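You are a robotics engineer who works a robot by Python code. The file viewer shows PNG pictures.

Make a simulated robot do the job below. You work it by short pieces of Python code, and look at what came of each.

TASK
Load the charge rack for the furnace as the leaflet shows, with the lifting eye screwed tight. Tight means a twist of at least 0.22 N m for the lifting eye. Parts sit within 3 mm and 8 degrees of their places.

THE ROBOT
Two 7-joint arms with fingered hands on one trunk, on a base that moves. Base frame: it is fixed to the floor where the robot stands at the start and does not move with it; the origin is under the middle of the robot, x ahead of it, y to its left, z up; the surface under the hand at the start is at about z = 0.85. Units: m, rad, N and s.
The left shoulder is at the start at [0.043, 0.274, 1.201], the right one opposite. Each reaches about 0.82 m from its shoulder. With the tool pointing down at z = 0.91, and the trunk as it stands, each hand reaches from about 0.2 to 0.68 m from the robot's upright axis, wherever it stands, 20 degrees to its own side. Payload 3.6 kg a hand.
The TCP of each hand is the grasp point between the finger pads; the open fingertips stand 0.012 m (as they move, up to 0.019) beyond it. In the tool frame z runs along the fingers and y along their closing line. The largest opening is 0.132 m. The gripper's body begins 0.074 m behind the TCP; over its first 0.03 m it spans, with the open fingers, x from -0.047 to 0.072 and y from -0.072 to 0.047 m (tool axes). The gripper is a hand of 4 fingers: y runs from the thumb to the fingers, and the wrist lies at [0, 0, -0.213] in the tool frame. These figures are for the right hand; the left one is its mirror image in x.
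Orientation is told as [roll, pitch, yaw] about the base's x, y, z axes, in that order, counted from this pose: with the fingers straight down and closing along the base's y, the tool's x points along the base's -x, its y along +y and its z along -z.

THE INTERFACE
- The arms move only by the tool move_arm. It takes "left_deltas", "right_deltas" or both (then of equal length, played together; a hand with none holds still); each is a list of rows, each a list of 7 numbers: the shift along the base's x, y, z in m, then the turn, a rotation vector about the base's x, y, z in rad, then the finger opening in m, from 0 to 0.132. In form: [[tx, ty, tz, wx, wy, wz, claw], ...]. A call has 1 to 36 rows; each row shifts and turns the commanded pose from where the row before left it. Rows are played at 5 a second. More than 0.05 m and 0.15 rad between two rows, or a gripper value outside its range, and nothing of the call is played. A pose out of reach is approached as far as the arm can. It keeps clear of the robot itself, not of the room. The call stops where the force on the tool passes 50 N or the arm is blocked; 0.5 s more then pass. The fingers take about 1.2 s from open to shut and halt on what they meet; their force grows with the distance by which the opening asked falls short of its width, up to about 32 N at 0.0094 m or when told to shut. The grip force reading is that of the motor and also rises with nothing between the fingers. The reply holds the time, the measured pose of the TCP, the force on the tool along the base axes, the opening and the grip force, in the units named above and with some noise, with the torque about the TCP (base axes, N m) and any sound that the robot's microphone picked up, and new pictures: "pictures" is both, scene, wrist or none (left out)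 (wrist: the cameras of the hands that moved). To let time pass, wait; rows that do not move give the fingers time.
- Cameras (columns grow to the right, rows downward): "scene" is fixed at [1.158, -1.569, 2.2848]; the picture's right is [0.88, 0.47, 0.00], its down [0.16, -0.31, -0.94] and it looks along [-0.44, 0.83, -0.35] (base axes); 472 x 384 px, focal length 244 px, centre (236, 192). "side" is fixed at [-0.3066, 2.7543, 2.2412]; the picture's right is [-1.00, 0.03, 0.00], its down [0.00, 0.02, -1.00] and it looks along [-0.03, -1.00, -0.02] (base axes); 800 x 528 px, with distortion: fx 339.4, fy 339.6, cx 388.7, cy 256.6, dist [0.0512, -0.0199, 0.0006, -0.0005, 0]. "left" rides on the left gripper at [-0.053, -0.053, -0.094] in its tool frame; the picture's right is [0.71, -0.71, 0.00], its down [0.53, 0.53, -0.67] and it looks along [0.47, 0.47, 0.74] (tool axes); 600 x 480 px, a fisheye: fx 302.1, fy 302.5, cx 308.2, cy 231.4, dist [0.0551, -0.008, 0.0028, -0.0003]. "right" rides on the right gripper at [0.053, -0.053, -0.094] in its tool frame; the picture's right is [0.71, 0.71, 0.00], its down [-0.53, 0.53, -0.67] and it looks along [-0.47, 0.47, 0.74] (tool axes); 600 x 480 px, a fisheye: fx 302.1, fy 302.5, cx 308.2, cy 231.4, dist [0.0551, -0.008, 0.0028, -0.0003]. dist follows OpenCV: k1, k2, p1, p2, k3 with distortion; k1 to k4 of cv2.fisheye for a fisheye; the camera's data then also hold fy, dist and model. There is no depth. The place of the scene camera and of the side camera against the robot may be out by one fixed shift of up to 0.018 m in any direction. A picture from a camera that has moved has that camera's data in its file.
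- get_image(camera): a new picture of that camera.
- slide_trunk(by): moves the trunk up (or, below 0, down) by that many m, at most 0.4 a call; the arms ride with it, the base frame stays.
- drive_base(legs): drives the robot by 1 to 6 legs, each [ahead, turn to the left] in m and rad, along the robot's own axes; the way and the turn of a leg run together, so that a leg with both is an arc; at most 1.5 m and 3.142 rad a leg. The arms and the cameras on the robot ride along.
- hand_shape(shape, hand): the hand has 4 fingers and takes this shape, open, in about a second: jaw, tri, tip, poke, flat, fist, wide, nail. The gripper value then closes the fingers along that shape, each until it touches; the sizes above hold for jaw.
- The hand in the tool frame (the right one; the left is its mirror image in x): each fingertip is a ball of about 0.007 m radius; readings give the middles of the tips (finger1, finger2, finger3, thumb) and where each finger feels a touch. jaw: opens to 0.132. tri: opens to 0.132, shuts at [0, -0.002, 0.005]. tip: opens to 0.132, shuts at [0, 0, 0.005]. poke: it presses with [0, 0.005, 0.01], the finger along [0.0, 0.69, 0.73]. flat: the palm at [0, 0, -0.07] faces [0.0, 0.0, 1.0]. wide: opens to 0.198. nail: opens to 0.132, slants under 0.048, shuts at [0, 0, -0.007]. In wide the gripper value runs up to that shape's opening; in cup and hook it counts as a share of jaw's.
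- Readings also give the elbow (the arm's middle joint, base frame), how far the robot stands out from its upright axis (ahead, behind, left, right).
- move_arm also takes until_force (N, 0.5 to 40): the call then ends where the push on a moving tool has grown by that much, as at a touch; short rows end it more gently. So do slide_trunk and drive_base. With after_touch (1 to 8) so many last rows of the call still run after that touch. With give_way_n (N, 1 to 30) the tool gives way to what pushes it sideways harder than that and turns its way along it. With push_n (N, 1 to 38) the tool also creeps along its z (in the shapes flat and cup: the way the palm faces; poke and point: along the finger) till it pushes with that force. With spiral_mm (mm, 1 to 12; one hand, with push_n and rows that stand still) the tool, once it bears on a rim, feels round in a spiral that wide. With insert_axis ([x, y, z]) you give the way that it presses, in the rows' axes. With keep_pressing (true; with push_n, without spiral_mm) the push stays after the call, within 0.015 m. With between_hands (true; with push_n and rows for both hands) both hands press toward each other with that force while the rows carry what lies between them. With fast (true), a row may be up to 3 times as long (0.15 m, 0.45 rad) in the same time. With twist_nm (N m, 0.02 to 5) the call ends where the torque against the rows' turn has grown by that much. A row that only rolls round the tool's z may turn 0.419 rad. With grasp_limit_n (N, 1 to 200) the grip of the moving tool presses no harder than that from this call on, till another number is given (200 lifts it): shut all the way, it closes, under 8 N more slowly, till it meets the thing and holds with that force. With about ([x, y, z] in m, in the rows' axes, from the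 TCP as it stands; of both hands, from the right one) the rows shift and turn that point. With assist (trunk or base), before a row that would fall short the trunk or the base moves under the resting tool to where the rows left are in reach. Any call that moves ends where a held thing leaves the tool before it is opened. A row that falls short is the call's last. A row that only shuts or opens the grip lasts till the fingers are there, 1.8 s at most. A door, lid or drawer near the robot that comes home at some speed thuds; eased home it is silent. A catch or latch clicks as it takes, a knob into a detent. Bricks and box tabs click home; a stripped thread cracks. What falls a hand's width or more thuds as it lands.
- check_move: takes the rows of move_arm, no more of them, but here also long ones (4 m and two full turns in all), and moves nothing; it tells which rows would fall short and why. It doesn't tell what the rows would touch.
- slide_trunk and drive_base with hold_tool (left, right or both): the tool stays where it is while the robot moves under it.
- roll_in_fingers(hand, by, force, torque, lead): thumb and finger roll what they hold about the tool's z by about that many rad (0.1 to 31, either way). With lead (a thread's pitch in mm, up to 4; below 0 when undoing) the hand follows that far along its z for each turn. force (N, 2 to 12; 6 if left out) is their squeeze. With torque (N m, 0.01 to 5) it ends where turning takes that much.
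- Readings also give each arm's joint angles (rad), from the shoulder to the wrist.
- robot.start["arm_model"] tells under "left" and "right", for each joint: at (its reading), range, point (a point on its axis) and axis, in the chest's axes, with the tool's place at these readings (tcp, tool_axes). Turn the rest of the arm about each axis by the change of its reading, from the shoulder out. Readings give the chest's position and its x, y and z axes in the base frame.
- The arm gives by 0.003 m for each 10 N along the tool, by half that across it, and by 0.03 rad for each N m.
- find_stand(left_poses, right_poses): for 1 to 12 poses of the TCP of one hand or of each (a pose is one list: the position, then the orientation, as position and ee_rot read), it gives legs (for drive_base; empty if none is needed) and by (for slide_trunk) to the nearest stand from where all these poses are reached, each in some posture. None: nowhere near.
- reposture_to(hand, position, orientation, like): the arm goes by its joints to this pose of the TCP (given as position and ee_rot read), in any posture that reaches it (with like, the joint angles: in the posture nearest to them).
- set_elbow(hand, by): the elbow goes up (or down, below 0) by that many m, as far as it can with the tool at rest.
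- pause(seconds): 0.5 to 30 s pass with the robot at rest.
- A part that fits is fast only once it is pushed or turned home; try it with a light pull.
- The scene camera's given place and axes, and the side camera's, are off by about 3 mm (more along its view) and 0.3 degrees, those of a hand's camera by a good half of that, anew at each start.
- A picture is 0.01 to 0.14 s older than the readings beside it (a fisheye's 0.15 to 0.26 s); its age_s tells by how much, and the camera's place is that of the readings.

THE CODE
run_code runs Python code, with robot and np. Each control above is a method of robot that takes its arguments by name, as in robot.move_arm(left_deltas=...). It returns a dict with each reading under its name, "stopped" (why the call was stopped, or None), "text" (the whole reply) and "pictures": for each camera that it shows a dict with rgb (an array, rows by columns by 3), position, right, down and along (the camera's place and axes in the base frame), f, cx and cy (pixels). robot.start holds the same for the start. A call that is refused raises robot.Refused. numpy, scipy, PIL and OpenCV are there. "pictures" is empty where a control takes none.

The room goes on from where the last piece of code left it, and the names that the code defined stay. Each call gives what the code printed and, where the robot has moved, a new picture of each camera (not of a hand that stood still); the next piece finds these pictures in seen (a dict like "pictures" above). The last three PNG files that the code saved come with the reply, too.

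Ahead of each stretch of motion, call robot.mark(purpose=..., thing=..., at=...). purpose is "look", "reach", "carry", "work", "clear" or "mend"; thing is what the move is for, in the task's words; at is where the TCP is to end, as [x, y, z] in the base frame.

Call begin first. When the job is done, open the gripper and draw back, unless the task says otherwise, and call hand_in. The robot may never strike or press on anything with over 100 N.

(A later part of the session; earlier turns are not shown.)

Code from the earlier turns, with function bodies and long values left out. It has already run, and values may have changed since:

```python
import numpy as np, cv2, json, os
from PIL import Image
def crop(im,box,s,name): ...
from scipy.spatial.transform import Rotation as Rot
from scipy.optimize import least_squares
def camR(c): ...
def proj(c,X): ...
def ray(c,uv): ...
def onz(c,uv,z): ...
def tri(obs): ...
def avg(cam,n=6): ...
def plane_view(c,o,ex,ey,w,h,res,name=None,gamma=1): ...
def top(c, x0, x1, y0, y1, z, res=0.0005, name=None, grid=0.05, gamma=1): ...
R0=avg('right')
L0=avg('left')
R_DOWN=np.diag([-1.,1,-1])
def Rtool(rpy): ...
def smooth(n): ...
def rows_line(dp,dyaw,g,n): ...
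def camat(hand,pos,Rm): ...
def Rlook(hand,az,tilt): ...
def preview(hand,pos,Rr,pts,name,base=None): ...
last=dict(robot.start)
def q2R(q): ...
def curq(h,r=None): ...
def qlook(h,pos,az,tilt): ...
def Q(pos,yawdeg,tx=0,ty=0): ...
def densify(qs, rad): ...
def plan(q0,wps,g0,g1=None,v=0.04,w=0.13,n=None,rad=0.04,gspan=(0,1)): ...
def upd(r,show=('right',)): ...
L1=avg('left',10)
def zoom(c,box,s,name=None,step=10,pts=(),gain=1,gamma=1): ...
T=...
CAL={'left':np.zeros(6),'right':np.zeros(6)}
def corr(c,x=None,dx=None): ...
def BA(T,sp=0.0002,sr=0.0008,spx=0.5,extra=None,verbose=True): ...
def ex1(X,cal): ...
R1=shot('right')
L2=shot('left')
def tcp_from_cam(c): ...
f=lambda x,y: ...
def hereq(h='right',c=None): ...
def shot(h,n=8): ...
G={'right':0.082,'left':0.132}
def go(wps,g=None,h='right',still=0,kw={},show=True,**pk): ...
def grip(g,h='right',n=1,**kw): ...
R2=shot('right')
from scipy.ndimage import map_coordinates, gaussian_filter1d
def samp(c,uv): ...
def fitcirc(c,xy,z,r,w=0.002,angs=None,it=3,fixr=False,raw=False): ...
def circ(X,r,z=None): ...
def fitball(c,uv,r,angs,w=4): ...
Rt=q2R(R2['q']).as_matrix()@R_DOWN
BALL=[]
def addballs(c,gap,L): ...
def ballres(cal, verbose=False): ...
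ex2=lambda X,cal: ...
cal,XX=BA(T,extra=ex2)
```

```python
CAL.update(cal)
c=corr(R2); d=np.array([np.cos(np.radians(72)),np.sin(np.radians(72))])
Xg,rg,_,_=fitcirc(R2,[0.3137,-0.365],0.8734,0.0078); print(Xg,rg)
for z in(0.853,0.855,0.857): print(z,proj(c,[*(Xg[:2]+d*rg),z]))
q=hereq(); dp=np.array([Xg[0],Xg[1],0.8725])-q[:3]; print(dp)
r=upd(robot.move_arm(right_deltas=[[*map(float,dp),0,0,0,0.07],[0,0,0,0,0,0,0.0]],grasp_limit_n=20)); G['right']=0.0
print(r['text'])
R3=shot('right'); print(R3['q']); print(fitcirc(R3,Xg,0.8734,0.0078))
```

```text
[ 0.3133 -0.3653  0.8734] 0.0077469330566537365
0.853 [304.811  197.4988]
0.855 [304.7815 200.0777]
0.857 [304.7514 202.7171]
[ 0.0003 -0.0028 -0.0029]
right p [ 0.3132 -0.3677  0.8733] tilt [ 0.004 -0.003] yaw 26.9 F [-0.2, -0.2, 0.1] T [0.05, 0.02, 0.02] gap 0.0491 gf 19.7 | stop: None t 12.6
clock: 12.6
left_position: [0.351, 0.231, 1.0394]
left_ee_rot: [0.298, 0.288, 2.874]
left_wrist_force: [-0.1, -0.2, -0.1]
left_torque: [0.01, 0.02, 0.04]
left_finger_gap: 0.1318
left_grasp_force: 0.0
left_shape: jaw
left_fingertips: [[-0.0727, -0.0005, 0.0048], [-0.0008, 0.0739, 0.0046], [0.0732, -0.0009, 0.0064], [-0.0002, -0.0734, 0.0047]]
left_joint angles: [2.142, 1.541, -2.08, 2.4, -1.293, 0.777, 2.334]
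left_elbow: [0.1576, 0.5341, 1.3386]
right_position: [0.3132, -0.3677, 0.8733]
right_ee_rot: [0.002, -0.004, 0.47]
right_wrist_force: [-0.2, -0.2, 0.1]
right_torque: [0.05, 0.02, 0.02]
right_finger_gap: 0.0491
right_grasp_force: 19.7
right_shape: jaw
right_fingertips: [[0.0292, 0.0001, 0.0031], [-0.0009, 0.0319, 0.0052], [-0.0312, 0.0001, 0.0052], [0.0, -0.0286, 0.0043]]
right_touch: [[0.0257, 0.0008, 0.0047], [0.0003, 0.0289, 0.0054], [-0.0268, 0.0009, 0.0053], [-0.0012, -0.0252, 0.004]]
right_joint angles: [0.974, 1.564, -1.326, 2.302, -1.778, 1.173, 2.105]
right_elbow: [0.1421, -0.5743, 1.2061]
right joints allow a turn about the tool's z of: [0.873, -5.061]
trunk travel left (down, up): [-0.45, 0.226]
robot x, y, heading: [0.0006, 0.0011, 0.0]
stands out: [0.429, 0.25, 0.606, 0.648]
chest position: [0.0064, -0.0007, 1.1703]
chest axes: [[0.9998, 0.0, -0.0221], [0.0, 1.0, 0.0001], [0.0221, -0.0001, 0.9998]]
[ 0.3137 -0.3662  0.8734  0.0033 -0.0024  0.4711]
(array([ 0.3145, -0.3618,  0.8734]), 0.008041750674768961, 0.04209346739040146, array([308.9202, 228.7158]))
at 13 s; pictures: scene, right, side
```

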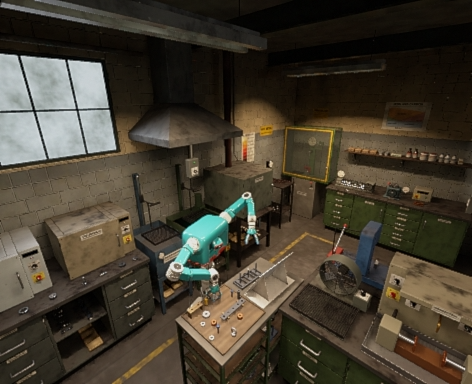

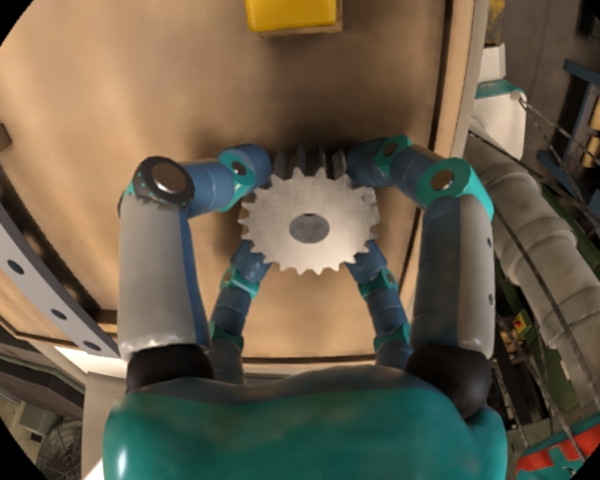

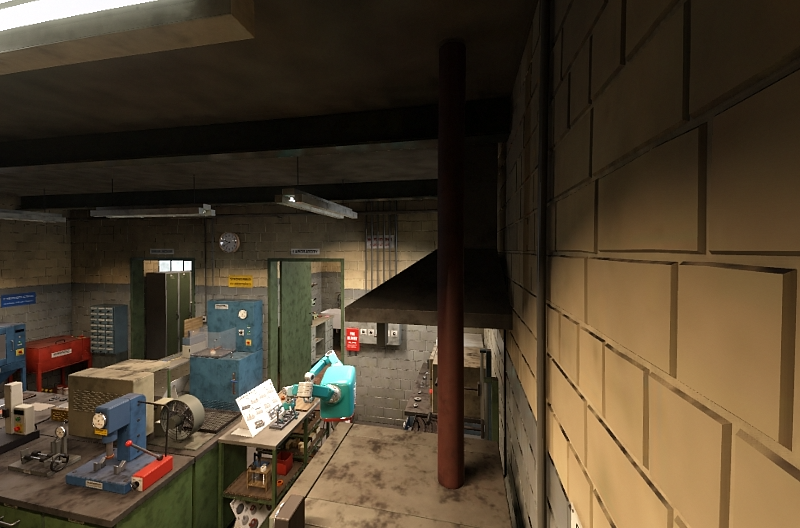

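```python
PL=np.array([0.4740,0.0494]);PC=np.array([0.4448,-0.0409]);PR=np.array([0.4157,-0.1315]);ZT=0.9715;ZB=0.8725
robot.mark(purpose='carry',thing='first large gear',at=[0.474,0.0494,0.906])
q=hereq()
r=go([Q([q[0],q[1],0.96],27),Q([0.37,-0.17,1.035],27),Q([*PL,1.035],27),Q([*PL,1.004],27)],rad=[0.06,0.08,0.03])
print(r['right_fingertips'],r['right_joint angles'])
R4=shot('right');L3=shot('left')
zoom(R4,(200,40,420,290),5,'a.png',20,pts=[circ([*PL,ZB],0.007),circ([*PL,ZT-0.05],0.007)])
zoom(L3,(270,160,390,320),8,'b.png',10,gain=1.3);
```

```text
right p [0.4711 0.0514 1.0044] tilt [-0.003  0.003] yaw 27.0 F [-0.4, -0.2, -2.9] T [0.02, -0.06, 0.02] gap 0.049 gf 19.7 | stop: None t 16.3
   n 16 cam-tcp [0.4724 0.0512 1.0036] err mm [-1.6  1.8 -0.4] tilt [-0.0026  0.0023]
[[0.0292, 0.0001, 0.0031], [-0.0009, 0.0319, 0.0052], [-0.0312, 0.0001, 0.0052], [0.0006, -0.0274, 0.0043]] [1.689, 0.22, -1.288, 1.136, -1.497, 1.58, 2.347]
at 16 s; pictures: scene, right, side, a.png, b.png
```

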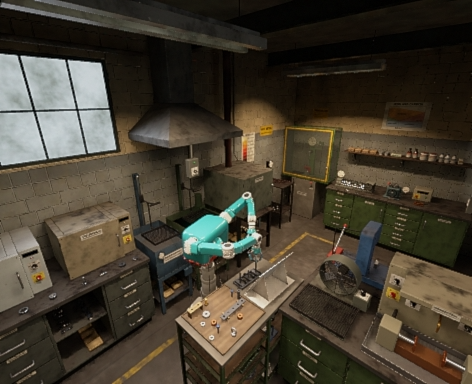

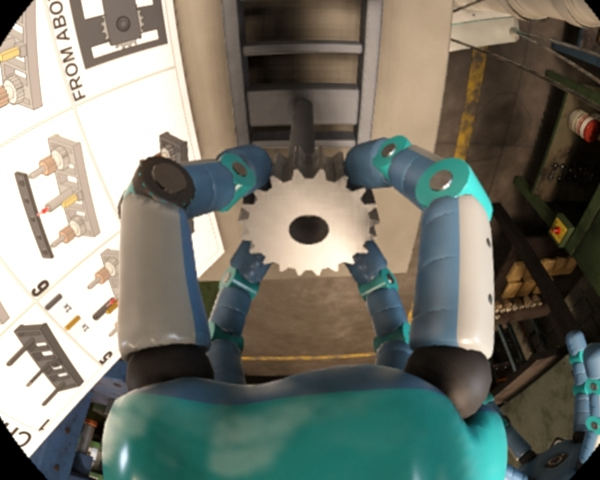

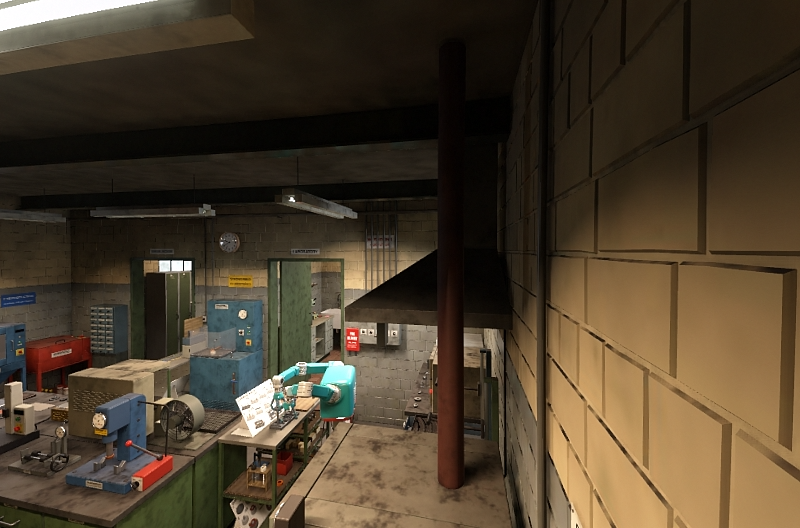

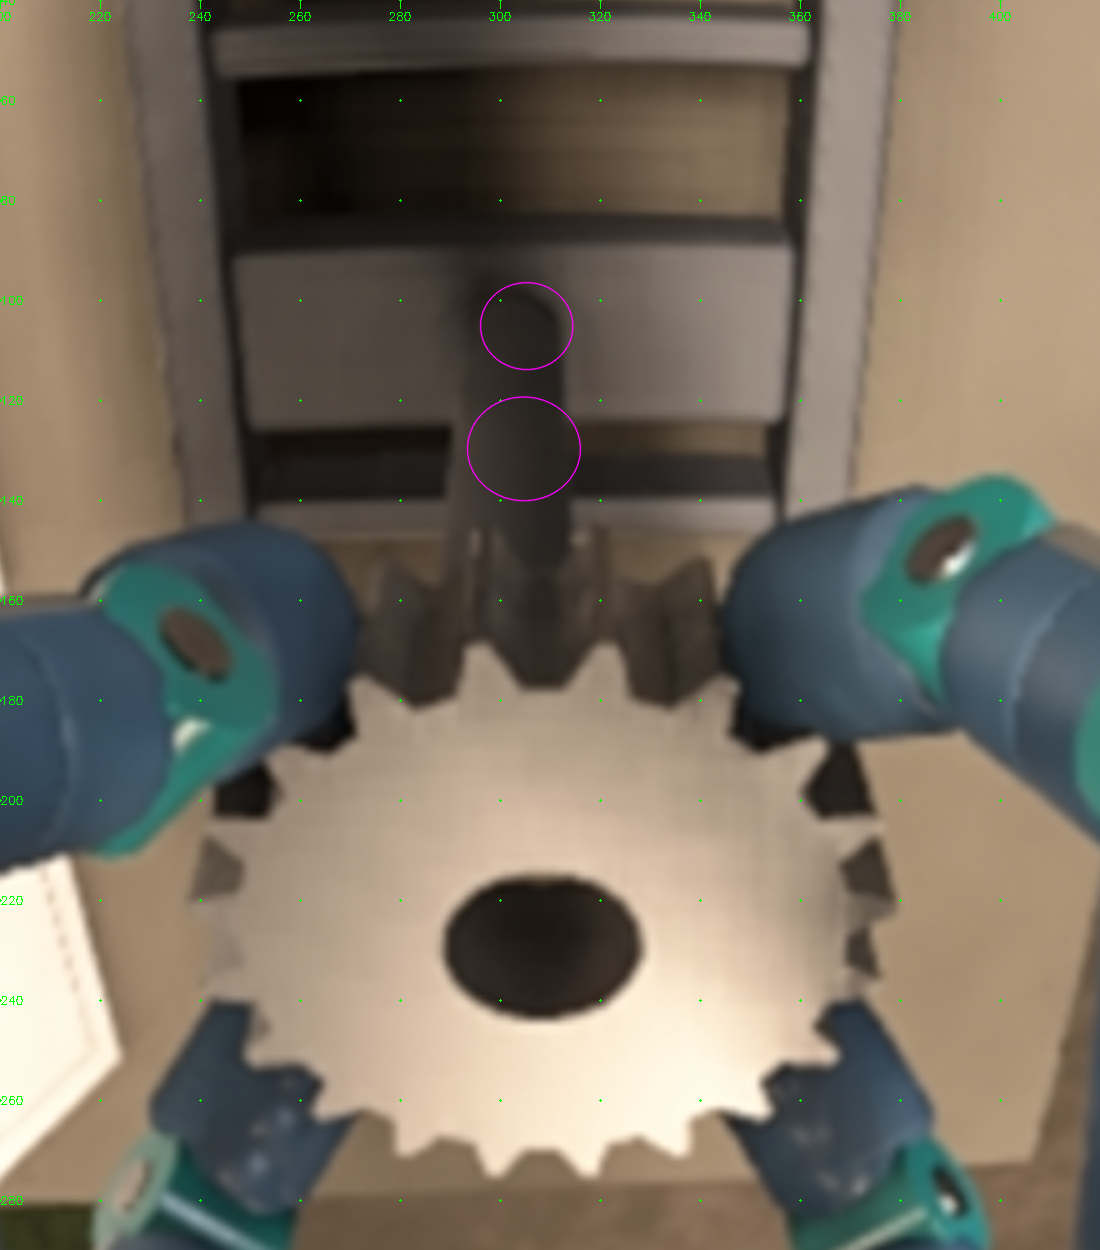

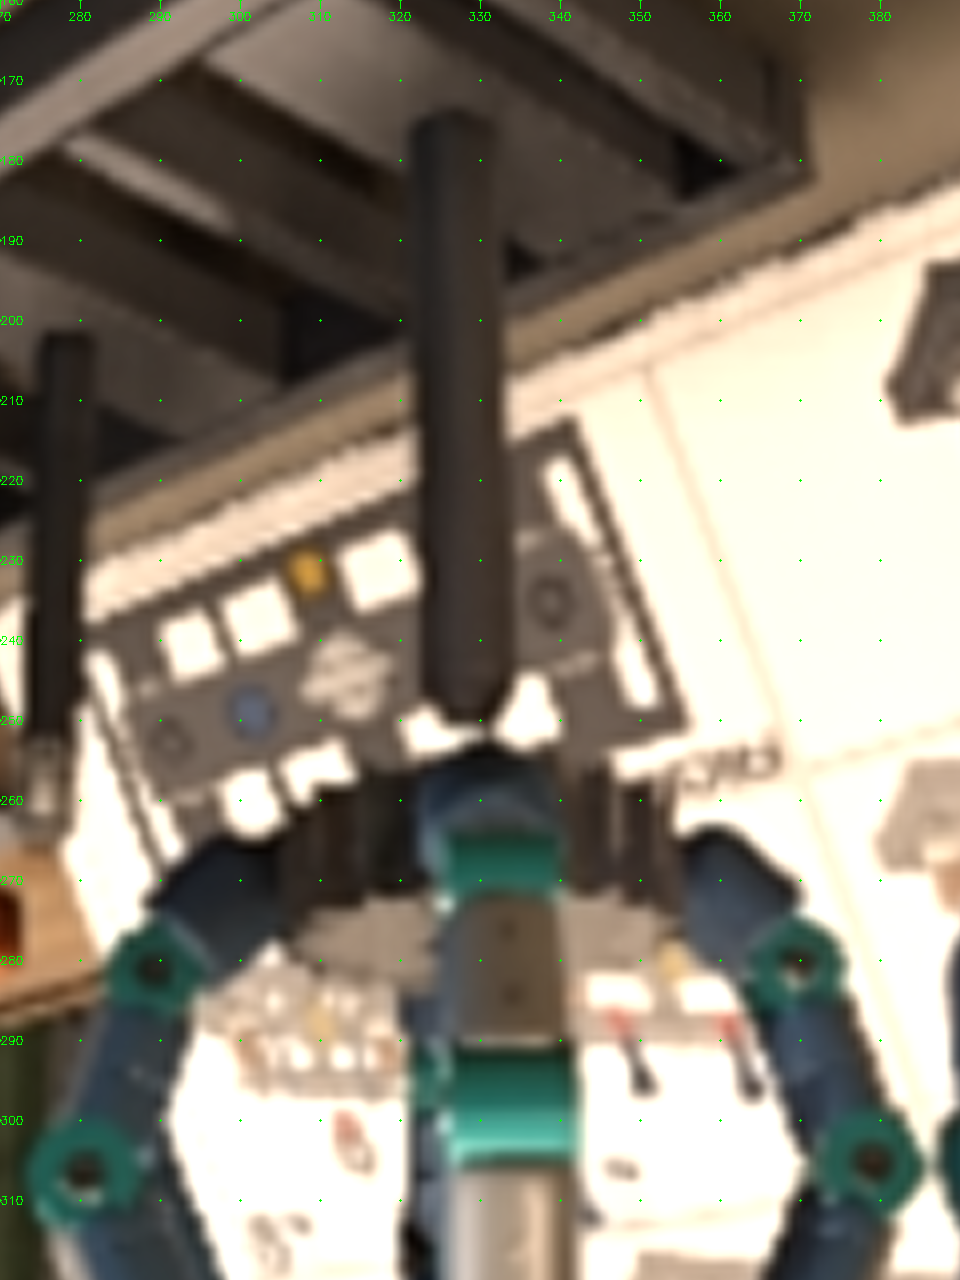

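```python
def seg(a,b,n=8,m=0.0):
    a=np.array(a,float);b=np.array(b,float);t=np.linspace(m,1-m,n)[:,None]
    return np.hstack([a+(b-a)*t,np.tile((b-a)/np.linalg.norm(b-a),(n,1))])
def arc(X,r,a0=0,a1=360,n=40,Rm=np.eye(3)):
    a=np.radians(np.linspace(a0,a1,n,endpoint=(a1-a0)<360)); z=np.zeros_like(a)
    return np.hstack([np.array(X)+r*np.stack([np.cos(a),np.sin(a),z],1)@Rm.T,np.stack([-np.sin(a),np.cos(a),z],1)@Rm.T])
def cylsil(c,a,b,r,n=10,sides=(1,-1)):
    a=np.array(a,float);b=np.array(b,float);ax=(b-a)/np.linalg.norm(b-a)
    v=np.asarray(c['position'])-a; v-=ax*(v@ax); D=np.linalg.norm(v); v/=D; s=np.cross(ax,v); k=r/D
    return np.vstack([seg(a+r*(k*v+sg*np.sqrt(1-k*k)*s),b+r*(k*v+sg*np.sqrt(1-k*k)*s),n) for sg in sides])
def edgefit(models,p0,sig,ws=(4,2.5,1.5,1.5),spx=0.4,ming=1.5,show=None):
    # models: list of (corrected camera, fn(p)->Nx6)
    p=np.array(p0,float);p0=p.copy();sig=np.array(sig,float)
    for w in ws:
        Ms=[]
        for c,fn in models:
            M=fn(p);uv=proj(c,M[:,:3]);t=proj(c,M[:,:3]+1e-4*M[:,3:])-uv;t/=np.linalg.norm(t,axis=1,keepdims=True);nn=np.stack([-t[:,1],t[:,0]],1)
            s=np.arange(-w-1.5,w+1.51,0.1)
            I=np.mean([samp(c,uv[:,None]+nn[:,None]*s[None,:,None]+t[:,None]*k) for k in(-0.7,0,0.7)],0)
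            g=np.linalg.norm(gaussian_filter1d(I,5,axis=1,order=1),axis=-1)[:,15:-15]*10; s=s[15:-15]
            j=(g*np.exp(-0.5*(s/(1.2*w))**2)).argmax(1); jj=np.array([max(0,a-5)+g[i,max(0,a-5):a+6].argmax() for i,a in enumerate(j)])
            gm=g[np.arange(len(j)),jj]; ok=(gm>ming)&(jj>0)&(jj<len(s)-1)
            Ms.append((uv+nn*s[jj][:,None],nn,ok*np.minimum(1,np.sqrt(gm/12))))
        def res(x):
            pp=p0+x*sig
            return np.concatenate([((proj(c,fn(pp)[:,:3])-E)*nn).sum(1)*wt/spx for (c,fn),(E,nn,wt) in zip(models,Ms)]+[x])
        s_=least_squares(res,(p-p0)/sig,loss='cauchy',f_scale=1.5); p=p0+s_.x*sig
    sd=np.sqrt(np.diag(np.linalg.inv(s_.jac.T@s_.jac)))*sig
    rr=s_.fun[:-len(p)]; rms=np.median(np.abs(rr[rr!=0]))*spx
    if show:
        for (c,fn),(E,nn,wt),sh in zip(models,Ms,show):
            if not sh: continue
            uv=proj(c,fn(p)[:,:3]); lo=np.floor(uv.min(0)-12).astype(int); hi=np.ceil(uv.max(0)+12).astype(int); sc=min(10,1100/max(hi-lo))
            im=zoom(c,(*lo,*hi),sc,None,20,gamma=0.75)
            for a,b,k in zip(uv,E,wt):
                cv2.circle(im,tuple(np.round((a-lo)*sc).astype(int).tolist()),2,(255,0,255),-1)
                if k>0: cv2.circle(im,tuple(np.round((b-lo)*sc).astype(int).tolist()),1,(0,255,255),-1)
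            Image.fromarray(im).save(sh)
    return p,sd,rms
def gearM(X,Rm,ph,N,rt,rr,at,ar,rh):
    out=[arc(X,rh,n=48,Rm=Rm)]
    pol=lambda r,a:np.array(X)+Rm@np.array([r*np.cos(a),r*np.sin(a),0])
    for k in range(N):
        a=ph+2*np.pi*k/N
        out+=[seg(pol(rr,a-ar),pol(rt,a-at),2,0.35),seg(pol(rt,a+at),pol(rr,a+ar),2,0.35),seg(pol(rr,a+ar),pol(rr,a+2*np.pi/N-ar),2,0.4)]
    return np.vstack(out)
c2=corr(R2)
fn=lambda p:gearM([p[0],p[1],0.8734],np.eye(3),p[2],20,*p[3:8])
pg,sd,rms=edgefit([(c2,fn)],[0.3133,-0.3653,np.radians(72+9),0.0275,0.0232,0.025,0.1,0.0077],[.002,.002,.05,.002,.002,.02,.03,.001],show=['a.png']);print(pg,sd,rms)
GEAR=pg[3:8]
c4=corr(R4);q=R4['q']
fn=lambda p:gearM(p[:3],Rot.from_rotvec([p[3],p[4],0]).as_matrix(),p[5],20,*GEAR)
pg4,sd,rms=edgefit([(c4,fn)],[q[0],q[1]+0.001,q[2]+0.003,0,0,np.radians(81)],[.003]*3+[.1]*3,ws=(6,4,2.5,1.5,1.5),show=['b.png']);print(pg4,sd,rms,pg4[:3]-q[:3])
# rack, rectified in its own axes
ea=np.array([*(PL-PR)/np.linalg.norm(PL-PR),0]); eb=np.array([ea[1],-ea[0],0]); print(np.degrees(np.arctan2(ea[1],ea[0])))
ims=[plane_view(corr(c),np.array([*PC,0.8715])+0.14*ea+0.06*eb,-ea,-eb,0.28,0.12,0.0002,gamma=0.7).copy() for c in(L0,R4)]
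for im in ims:
    for a in range(-13,14): cv2.line(im,(700-a*50,0),(700-a*50,12),(0,255,0),1); cv2.putText(im,str(a*10),(688-a*50,24),0,0.4,(0,255,0),1)
    for b in range(-5,6): cv2.line(im,(0,300-b*50),(12,300-b*50),(0,255,0),1); cv2.putText(im,str(b*10),(14,304-b*50),0,0.4,(0,255,0),1)
Image.fromarray(np.vstack(ims)).save('c.png')
```

```text
[ 0.3132 -0.3653  1.411   0.0276  0.0238  0.0257  0.0975  0.0078] [0.     0.     0.0009 0.0011 0.     0.017  0.0036 0.    ] 0.09954605783394979
[ 0.4727  0.0534  1.0068 -0.0141  0.0056  1.4122] [0.     0.0001 0.0001 0.0022 0.0022 0.0012] 0.10378212910598102 [0.0003 0.0022 0.0032]
72.13703662917023
at 16 s; pictures: a.png, b.png, c.png
```

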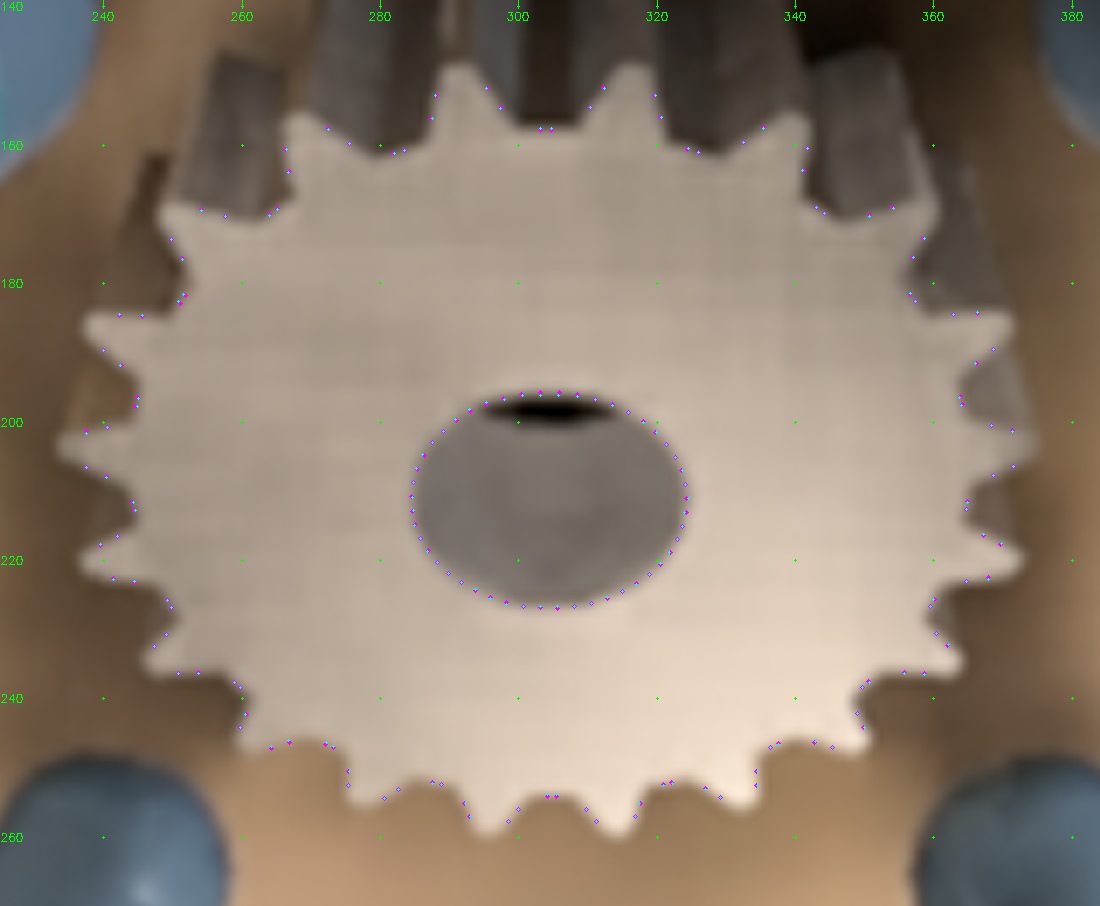

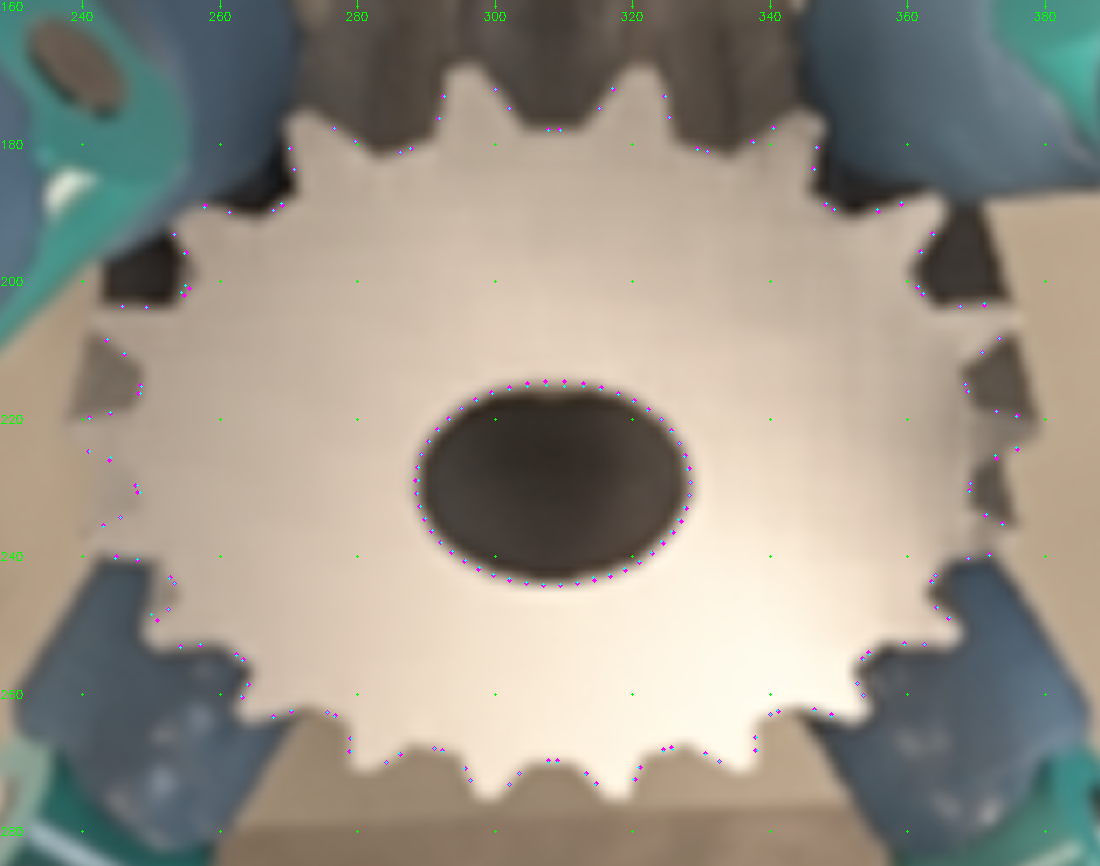

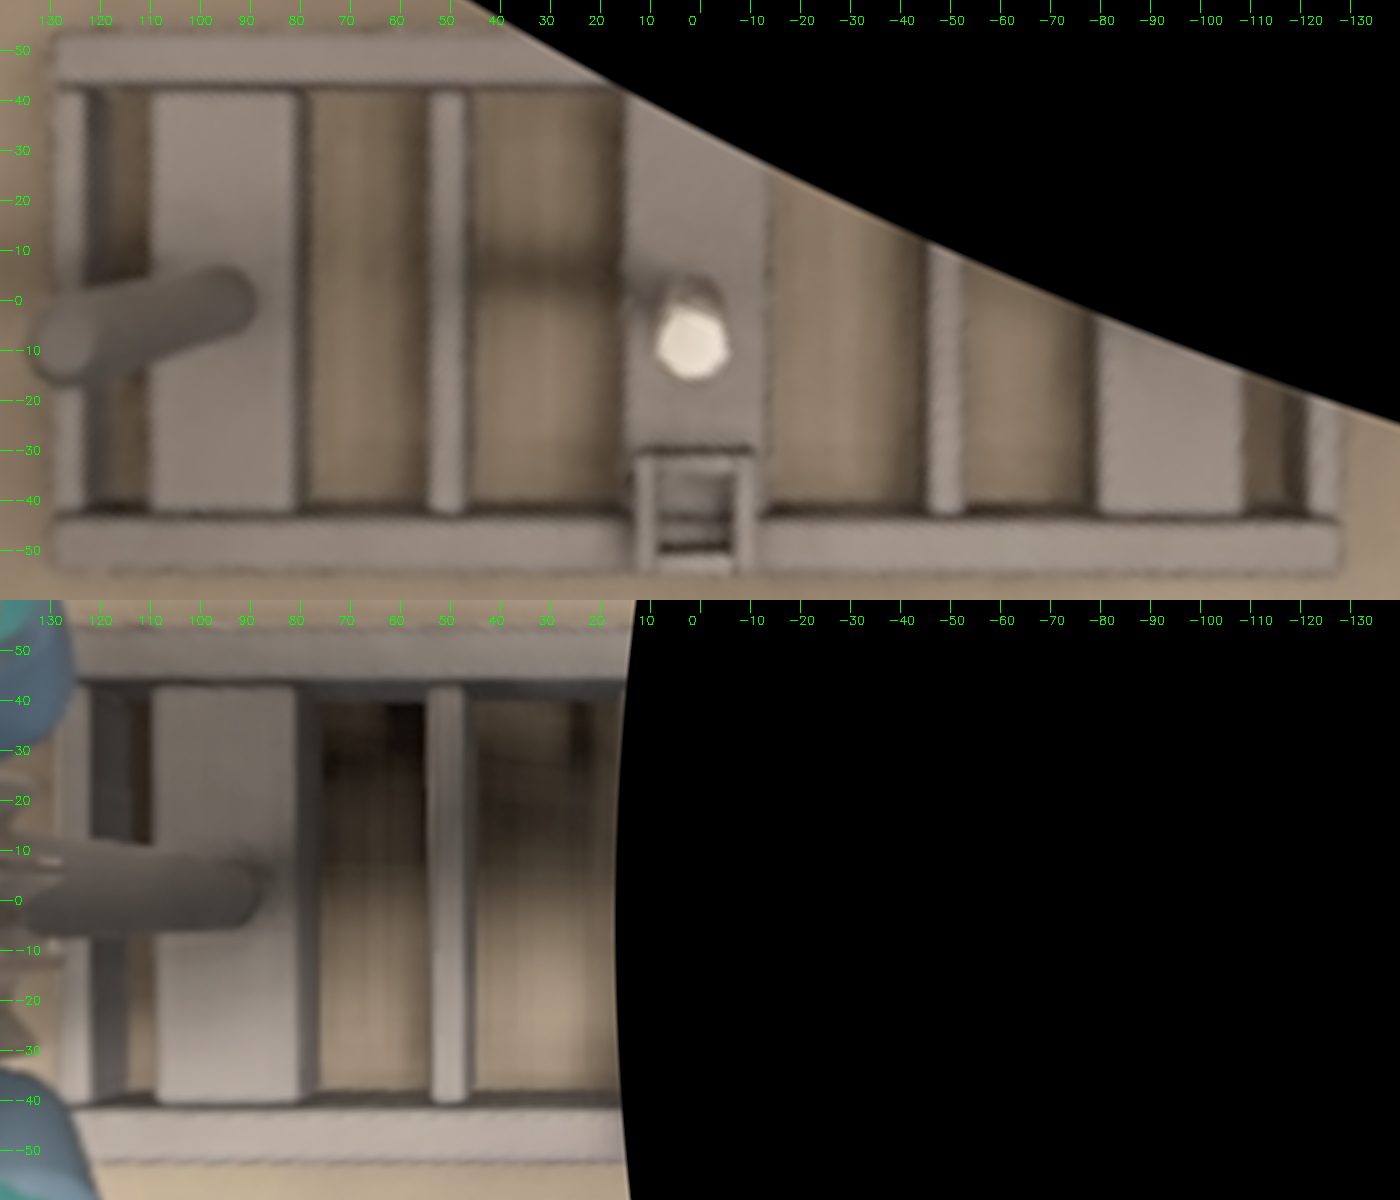

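```python
# rack frame: x=a (toward the left post), y=-b (toward the robot), z up from the plate top
RK=dict(sp=0.095,pw=0.014,cb=0.050,cw=0.003,e0=0.122,e1=0.128,r0=0.0435,r1=0.0535,zr=0.0,rp=0.007,rc=0.006,H=0.099)
def rack_edges(D,cam_local):
    E=[];y=D['r0']-0.004
    for s in(1,-1):
        for a in(D['sp']-D['pw'],D['sp']+D['pw'],D['pw'],D['cb']-D['cw'],D['cb']+D['cw'],D['e0']): E.append(seg([s*a,-y,0],[s*a,y,0],14))
        for b in(D['r0'],D['r1']): E.append(seg([-0.124,s*b,D['zr']],[0.124,s*b,D['zr']],40))
    cl={'position':cam_local}
    for s in(1,-1): E.append(cylsil(cl,[s*D['sp'],0,0.006],[s*D['sp'],0,D['H']-0.009],D['rp'],16))
    E.append(cylsil(cl,[0,0,0.006],[0,0,0.07],D['rc'],12))
    return np.vstack(E)
def poseT(p): return np.array(p[:3]),(Rot.from_rotvec([p[3],p[4],0])*Rot.from_euler('z',p[5])).as_matrix()
def xf(M,p):
    t,Rm=poseT(p); return np.hstack([M[:,:3]@Rm.T+t,M[:,3:]@Rm.T])
def hidden(Pl,cl,cyls):
    # cyls: (x,y,r,z0,z1) in the rack frame; does the sight line cross one?
    out=np.zeros(len(Pl),bool); ts=np.linspace(0.0,0.7,400)
    S=Pl[:,None]+(cl-Pl)[:,None]*ts[None,:,None]
    for x,y,r,z0,z1 in cyls:
        own=np.hypot(Pl[:,0]-x,Pl[:,1]-y)<0.0076
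        hit=((np.hypot(S[...,0]-x,S[...,1]-y)<r+0.002)&(S[...,2]>z0-0.002)&(S[...,2]<z1+0.002)).any(1)
        out|=hit&~(own&(r<0.0076))
    return out
OCC=[(0.095,0,0.007,0,0.1),(-0.095,0,0.007,0,0.1),(0,0,0.006,0,0.095),(0,0.042,0.014,0,0.014)]
PRK=np.array([*PC,0.8715,0,0,np.radians(72.14)])
def handmask(c):
    im=c['rgb']; m=((im[...,2]>im[...,0]*1.15+3)|(im[...,1]>im[...,0]*1.2+3)).astype(np.uint8)
    m=cv2.morphologyEx(m,cv2.MORPH_OPEN,np.ones((5,5),np.uint8)); m=cv2.morphologyEx(m,cv2.MORPH_CLOSE,np.ones((15,15),np.uint8))
    return cv2.dilate(m,np.ones((9,9),np.uint8))>0
def rack_model(c,p,keep=None,occ=None):
    t,Rm=poseT(p); cl=Rm.T@(np.asarray(c['position'])-t); M=rack_edges(RK,cl)
    uv=proj(c,xf(M,p)[:,:3]); ok=(uv[:,0]>4)&(uv[:,0]<595)&(uv[:,1]>4)&(uv[:,1]<345)&~hidden(M[:,:3],cl,OCC if occ is None else occ)
    hm=handmask(c); ok&=~hm[np.clip(uv[:,1].astype(int),0,479),np.clip(uv[:,0].astype(int),0,599)]
    if keep: ok&=keep(uv[:,0],uv[:,1])
    return cl,ok
views=[(L0,None),(L1,None),(L2,None),(R0,None),(R1,None),(R4,lambda u,v:v<143)]
keys=['sp','pw','cb','cw','e0','r0','r1','zr','rp','rc']
models=[]
for i,(c,kp) in enumerate(views):
    cc=corr(c); cl,ok=rack_model(cc,PRK,kp)
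    def fn(p,i=i,cl=cl,ok=ok):
        D=dict(RK); D.update(zip(keys,p[:len(keys)])); return xf(rack_edges(D,cl)[ok],p[len(keys)+6*i:][:6])
    models.append((cc,fn))
p0=[RK[k] for k in keys]+list(PRK)*len(views)
pp,sd,rms=edgefit(models,p0,[0.001]*len(keys)+[.0012,.0012,.0012,.004,.004,.004]*len(views),ws=(3,2,1.5,1.2),show=[None,'a.png',None,'b.png',None,'c.png'])
print(dict(zip(keys,np.round(pp[:len(keys)]*1e3,2))),rms); print((pp[len(keys):].reshape(-1,6)-PRK)*1e3); print(sd[len(keys):].reshape(-1,6)*1e3)
```

```text
{'sp': 94.8, 'pw': 14.32, 'cb': 49.95, 'cw': 3.28, 'e0': 122.16, 'r0': 43.96, 'r1': 53.1, 'zr': -0.73, 'rp': 7.17, 'rc': 5.45} 0.20526385818525608
[[ -0.1142   0.8997   0.0937   1.9957   2.5522  -2.7382]
 [ -0.6862   0.215    0.8769   1.7866  -3.1764  -0.0771]
 [  0.1668   2.6621   1.1259   5.508   -6.4378   2.0172]
 [ -0.0374   0.4228  -1.8837   3.8917  -1.2638   0.9205]
 [  0.869   -0.7335  -2.1512 -10.7612   2.0901   0.6189]
 [  1.7075   0.5935  -2.4896   2.5676   1.433    3.6174]]
[[0.089  0.0753 0.7263 3.1368 2.0747 0.9007]
 [0.1209 0.4032 0.5495 2.1958 1.668  0.9272]
 [0.3677 0.871  0.5569 1.9248 1.8707 1.6095]
 [0.3391 0.7271 0.9257 2.4298 2.0686 0.9294]
 [0.4034 0.8408 0.5566 4.4153 3.2842 2.7199]
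 [0.1242 0.1166 0.6048 3.7955 2.3917 1.4551]]
at 16 s; pictures: a.png, b.png, c.png
```

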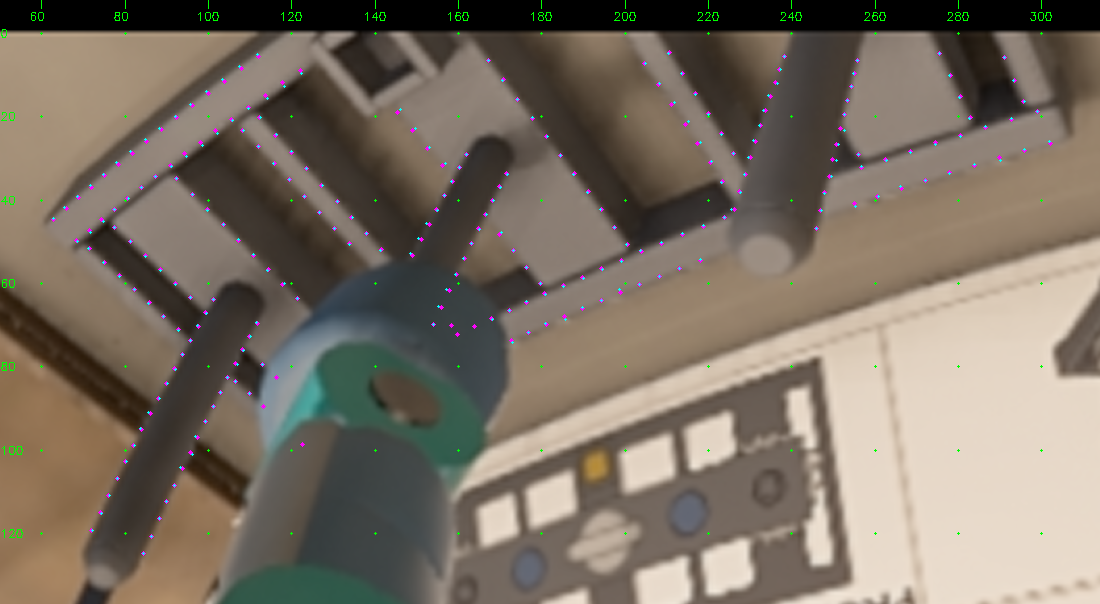

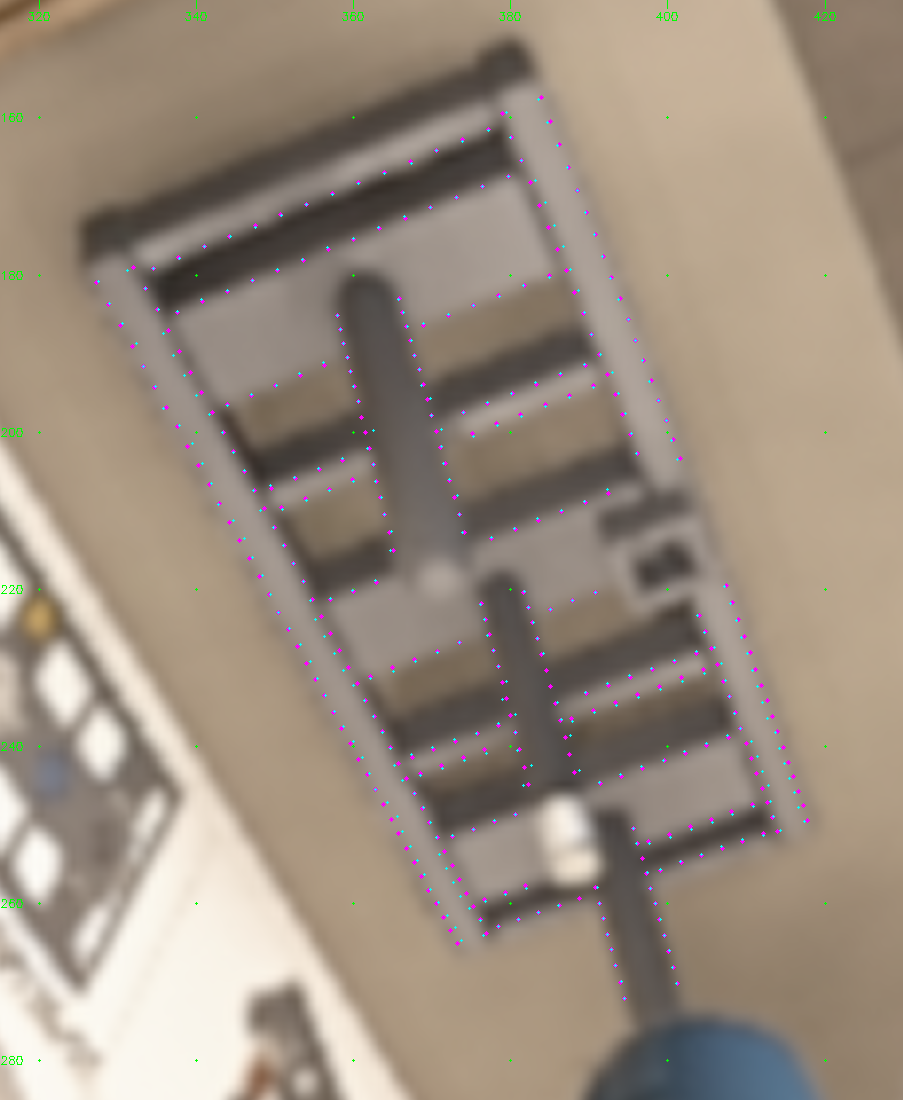

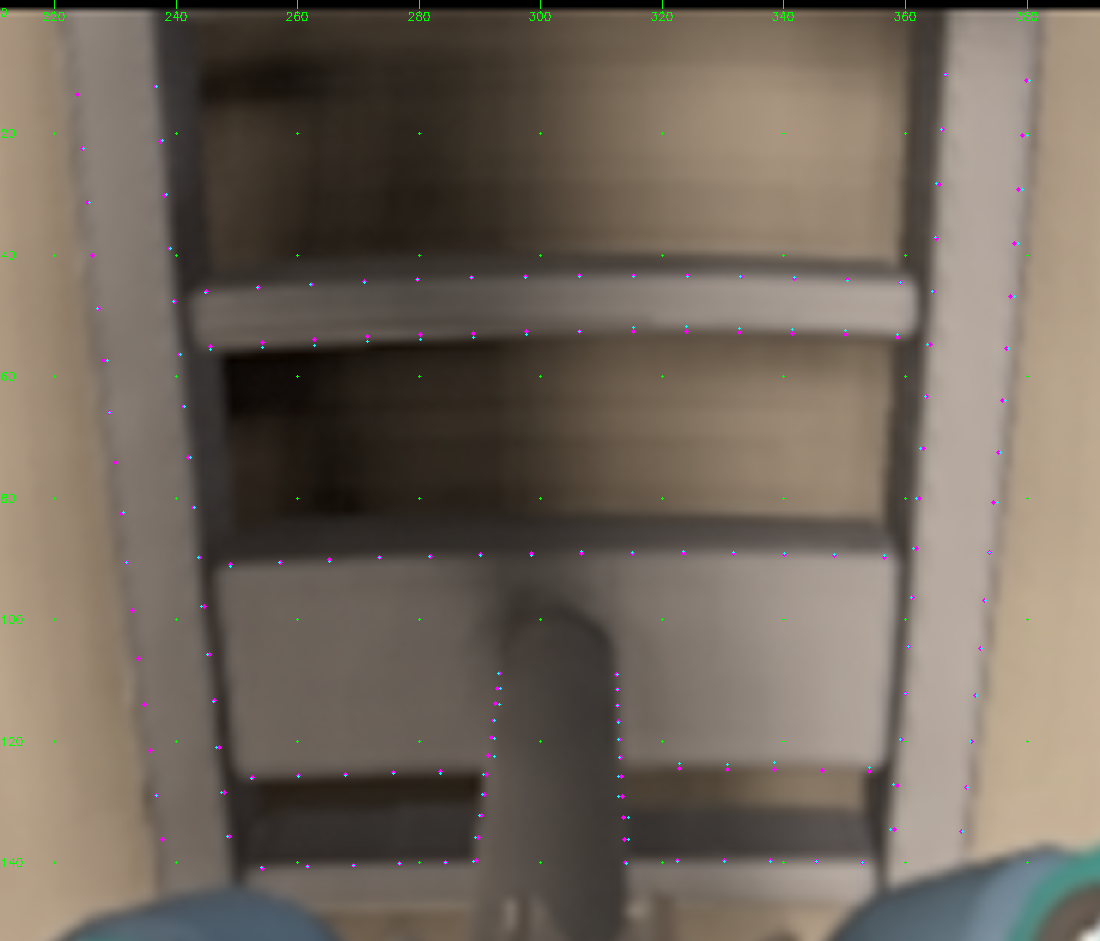

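```python
RK.update(zip(keys,pp[:len(keys)]))
def locate_rack(c,keep=None,occ=None,show=None,p0=None,ws=(4,2.5,1.5,1.2)):
    cc=corr(c); p0=PRK if p0 is None else p0
    cl,ok=rack_model(cc,p0,keep,occ); M=rack_edges(RK,cl)[ok]
    p,sd,rms=edgefit([(cc,lambda p:xf(M,p))],p0,[.003,.003,.002,.003,.003,.01],ws=ws,show=[show])
    print('rack',(p-PRK)*1e3,'sd',np.round(sd*1e3,2),'rms %.2f n %d'%(rms,ok.sum())); return p
def rp(p,loc): t,Rm=poseT(p); return t+Rm@np.array(loc,float)
p4=locate_rack(R4,lambda u,v:v<143)
tip=rp(p4,[RK['sp'],0,0.099]); nrm=Rot.from_rotvec([pg4[3],pg4[4],0]).apply([0,0,1]); gb=pg4[:3]-0.018*nrm
print(tip,gb,tip-gb)
q=hereq(); d=(tip-gb)[:2]
def insert(dxy,z1,z2,F=6,dq=np.zeros(3),v=0.012,**kw):
    q=hereq(); a=q.copy(); a[:2]+=dxy; a[2]=z1; a[3:]+=dq; b=a.copy(); b[2]=z2
    return go([a,b],kw=dict(until_force=F,**kw),v=v,rad=0.002)
r=insert(d,q[2]-0.007,0.9035)
R5=shot('right')
```

```text
rack [ 1.7069  0.6047 -2.5021  2.3672  1.369   3.6617] sd [0.12 0.08 0.39 3.17 2.11 1.45] rms 0.21 n 148
[0.4754 0.0498 0.9682] [0.4726 0.0531 0.9888] [ 0.0028 -0.0033 -0.0206]
right p [0.4729 0.0472 0.9048] tilt [-0.001  0.003] yaw 27.1 F [-5.0, -1.7, -0.8] T [-0.02, 0.03, 0.0] gap 0.0487 gf 20.2 | stop: None t 20.9
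   n 11 cam-tcp [0.4735 0.0483 0.9037] err mm [-1.7  0.5  0.2] tilt [-0.0023  0.004 ]
at 21 s; pictures: scene, right, side
```

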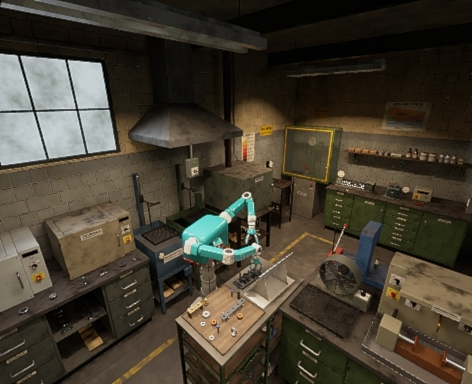

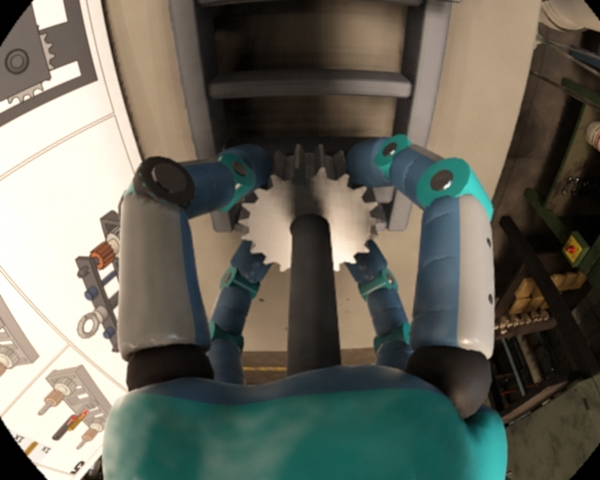

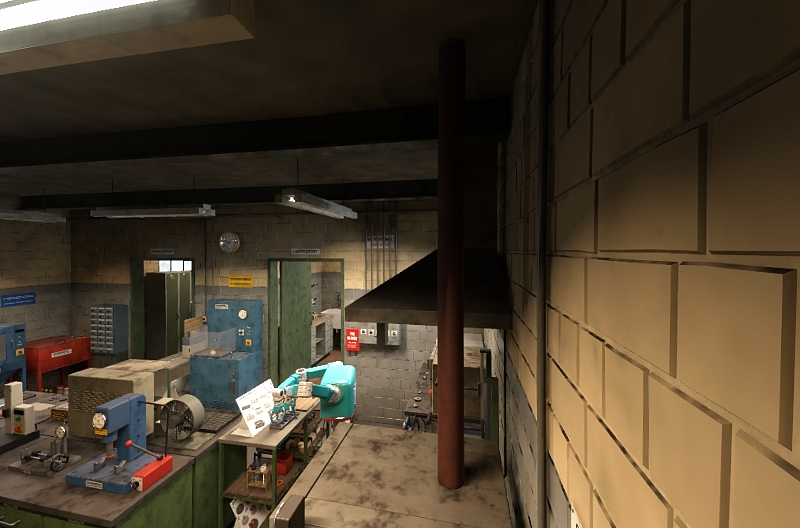

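```python
p5=locate_rack(R5,lambda u,v:(v<130),show='a.png')
q=R5['q']
fn=lambda p:gearM(p[:3],Rot.from_rotvec([p[3],p[4],0]).as_matrix(),p[5],20,*GEAR)[48:]
pg5,sd,rms=edgefit([(corr(R5),fn)],[q[0],q[1]+0.002,q[2]+0.003,0,0,np.radians(81)],[.003]*3+[.1]*3);print(pg5,rms,pg5[:3]-q[:3])
print(rp(p5,[RK['sp'],0,0.02]))
L4=shot('left'); pl=locate_rack(L4); locate_rack(L3); 
zoom(L4,(270,140,390,290),8,'b.png',10,gain=1.6);
```

```text
rack [-0.4626  0.853   0.313   1.0933  1.2064  5.6422] sd [0.12 0.07 0.2  3.11 3.23 1.89] rms 0.22 n 63
[ 0.4733  0.0501  0.9071 -0.0055  0.0013  1.4149] 0.1028884962663924 [-0.0002  0.0018  0.0034]
[0.4729 0.0503 0.8919]
rack [-0.3443  3.2283  1.3318  5.6283 -8.9218  3.787 ] sd [0.33 0.84 0.56 2.24 2.04 1.83] rms 0.24 n 296
rack [-0.4126  3.6996  1.5794  5.671  -7.843   4.1135] sd [0.31 0.73 0.48 2.09 1.63 1.75] rms 0.30 n 357
at 21 s; pictures: a.png, b.png
```

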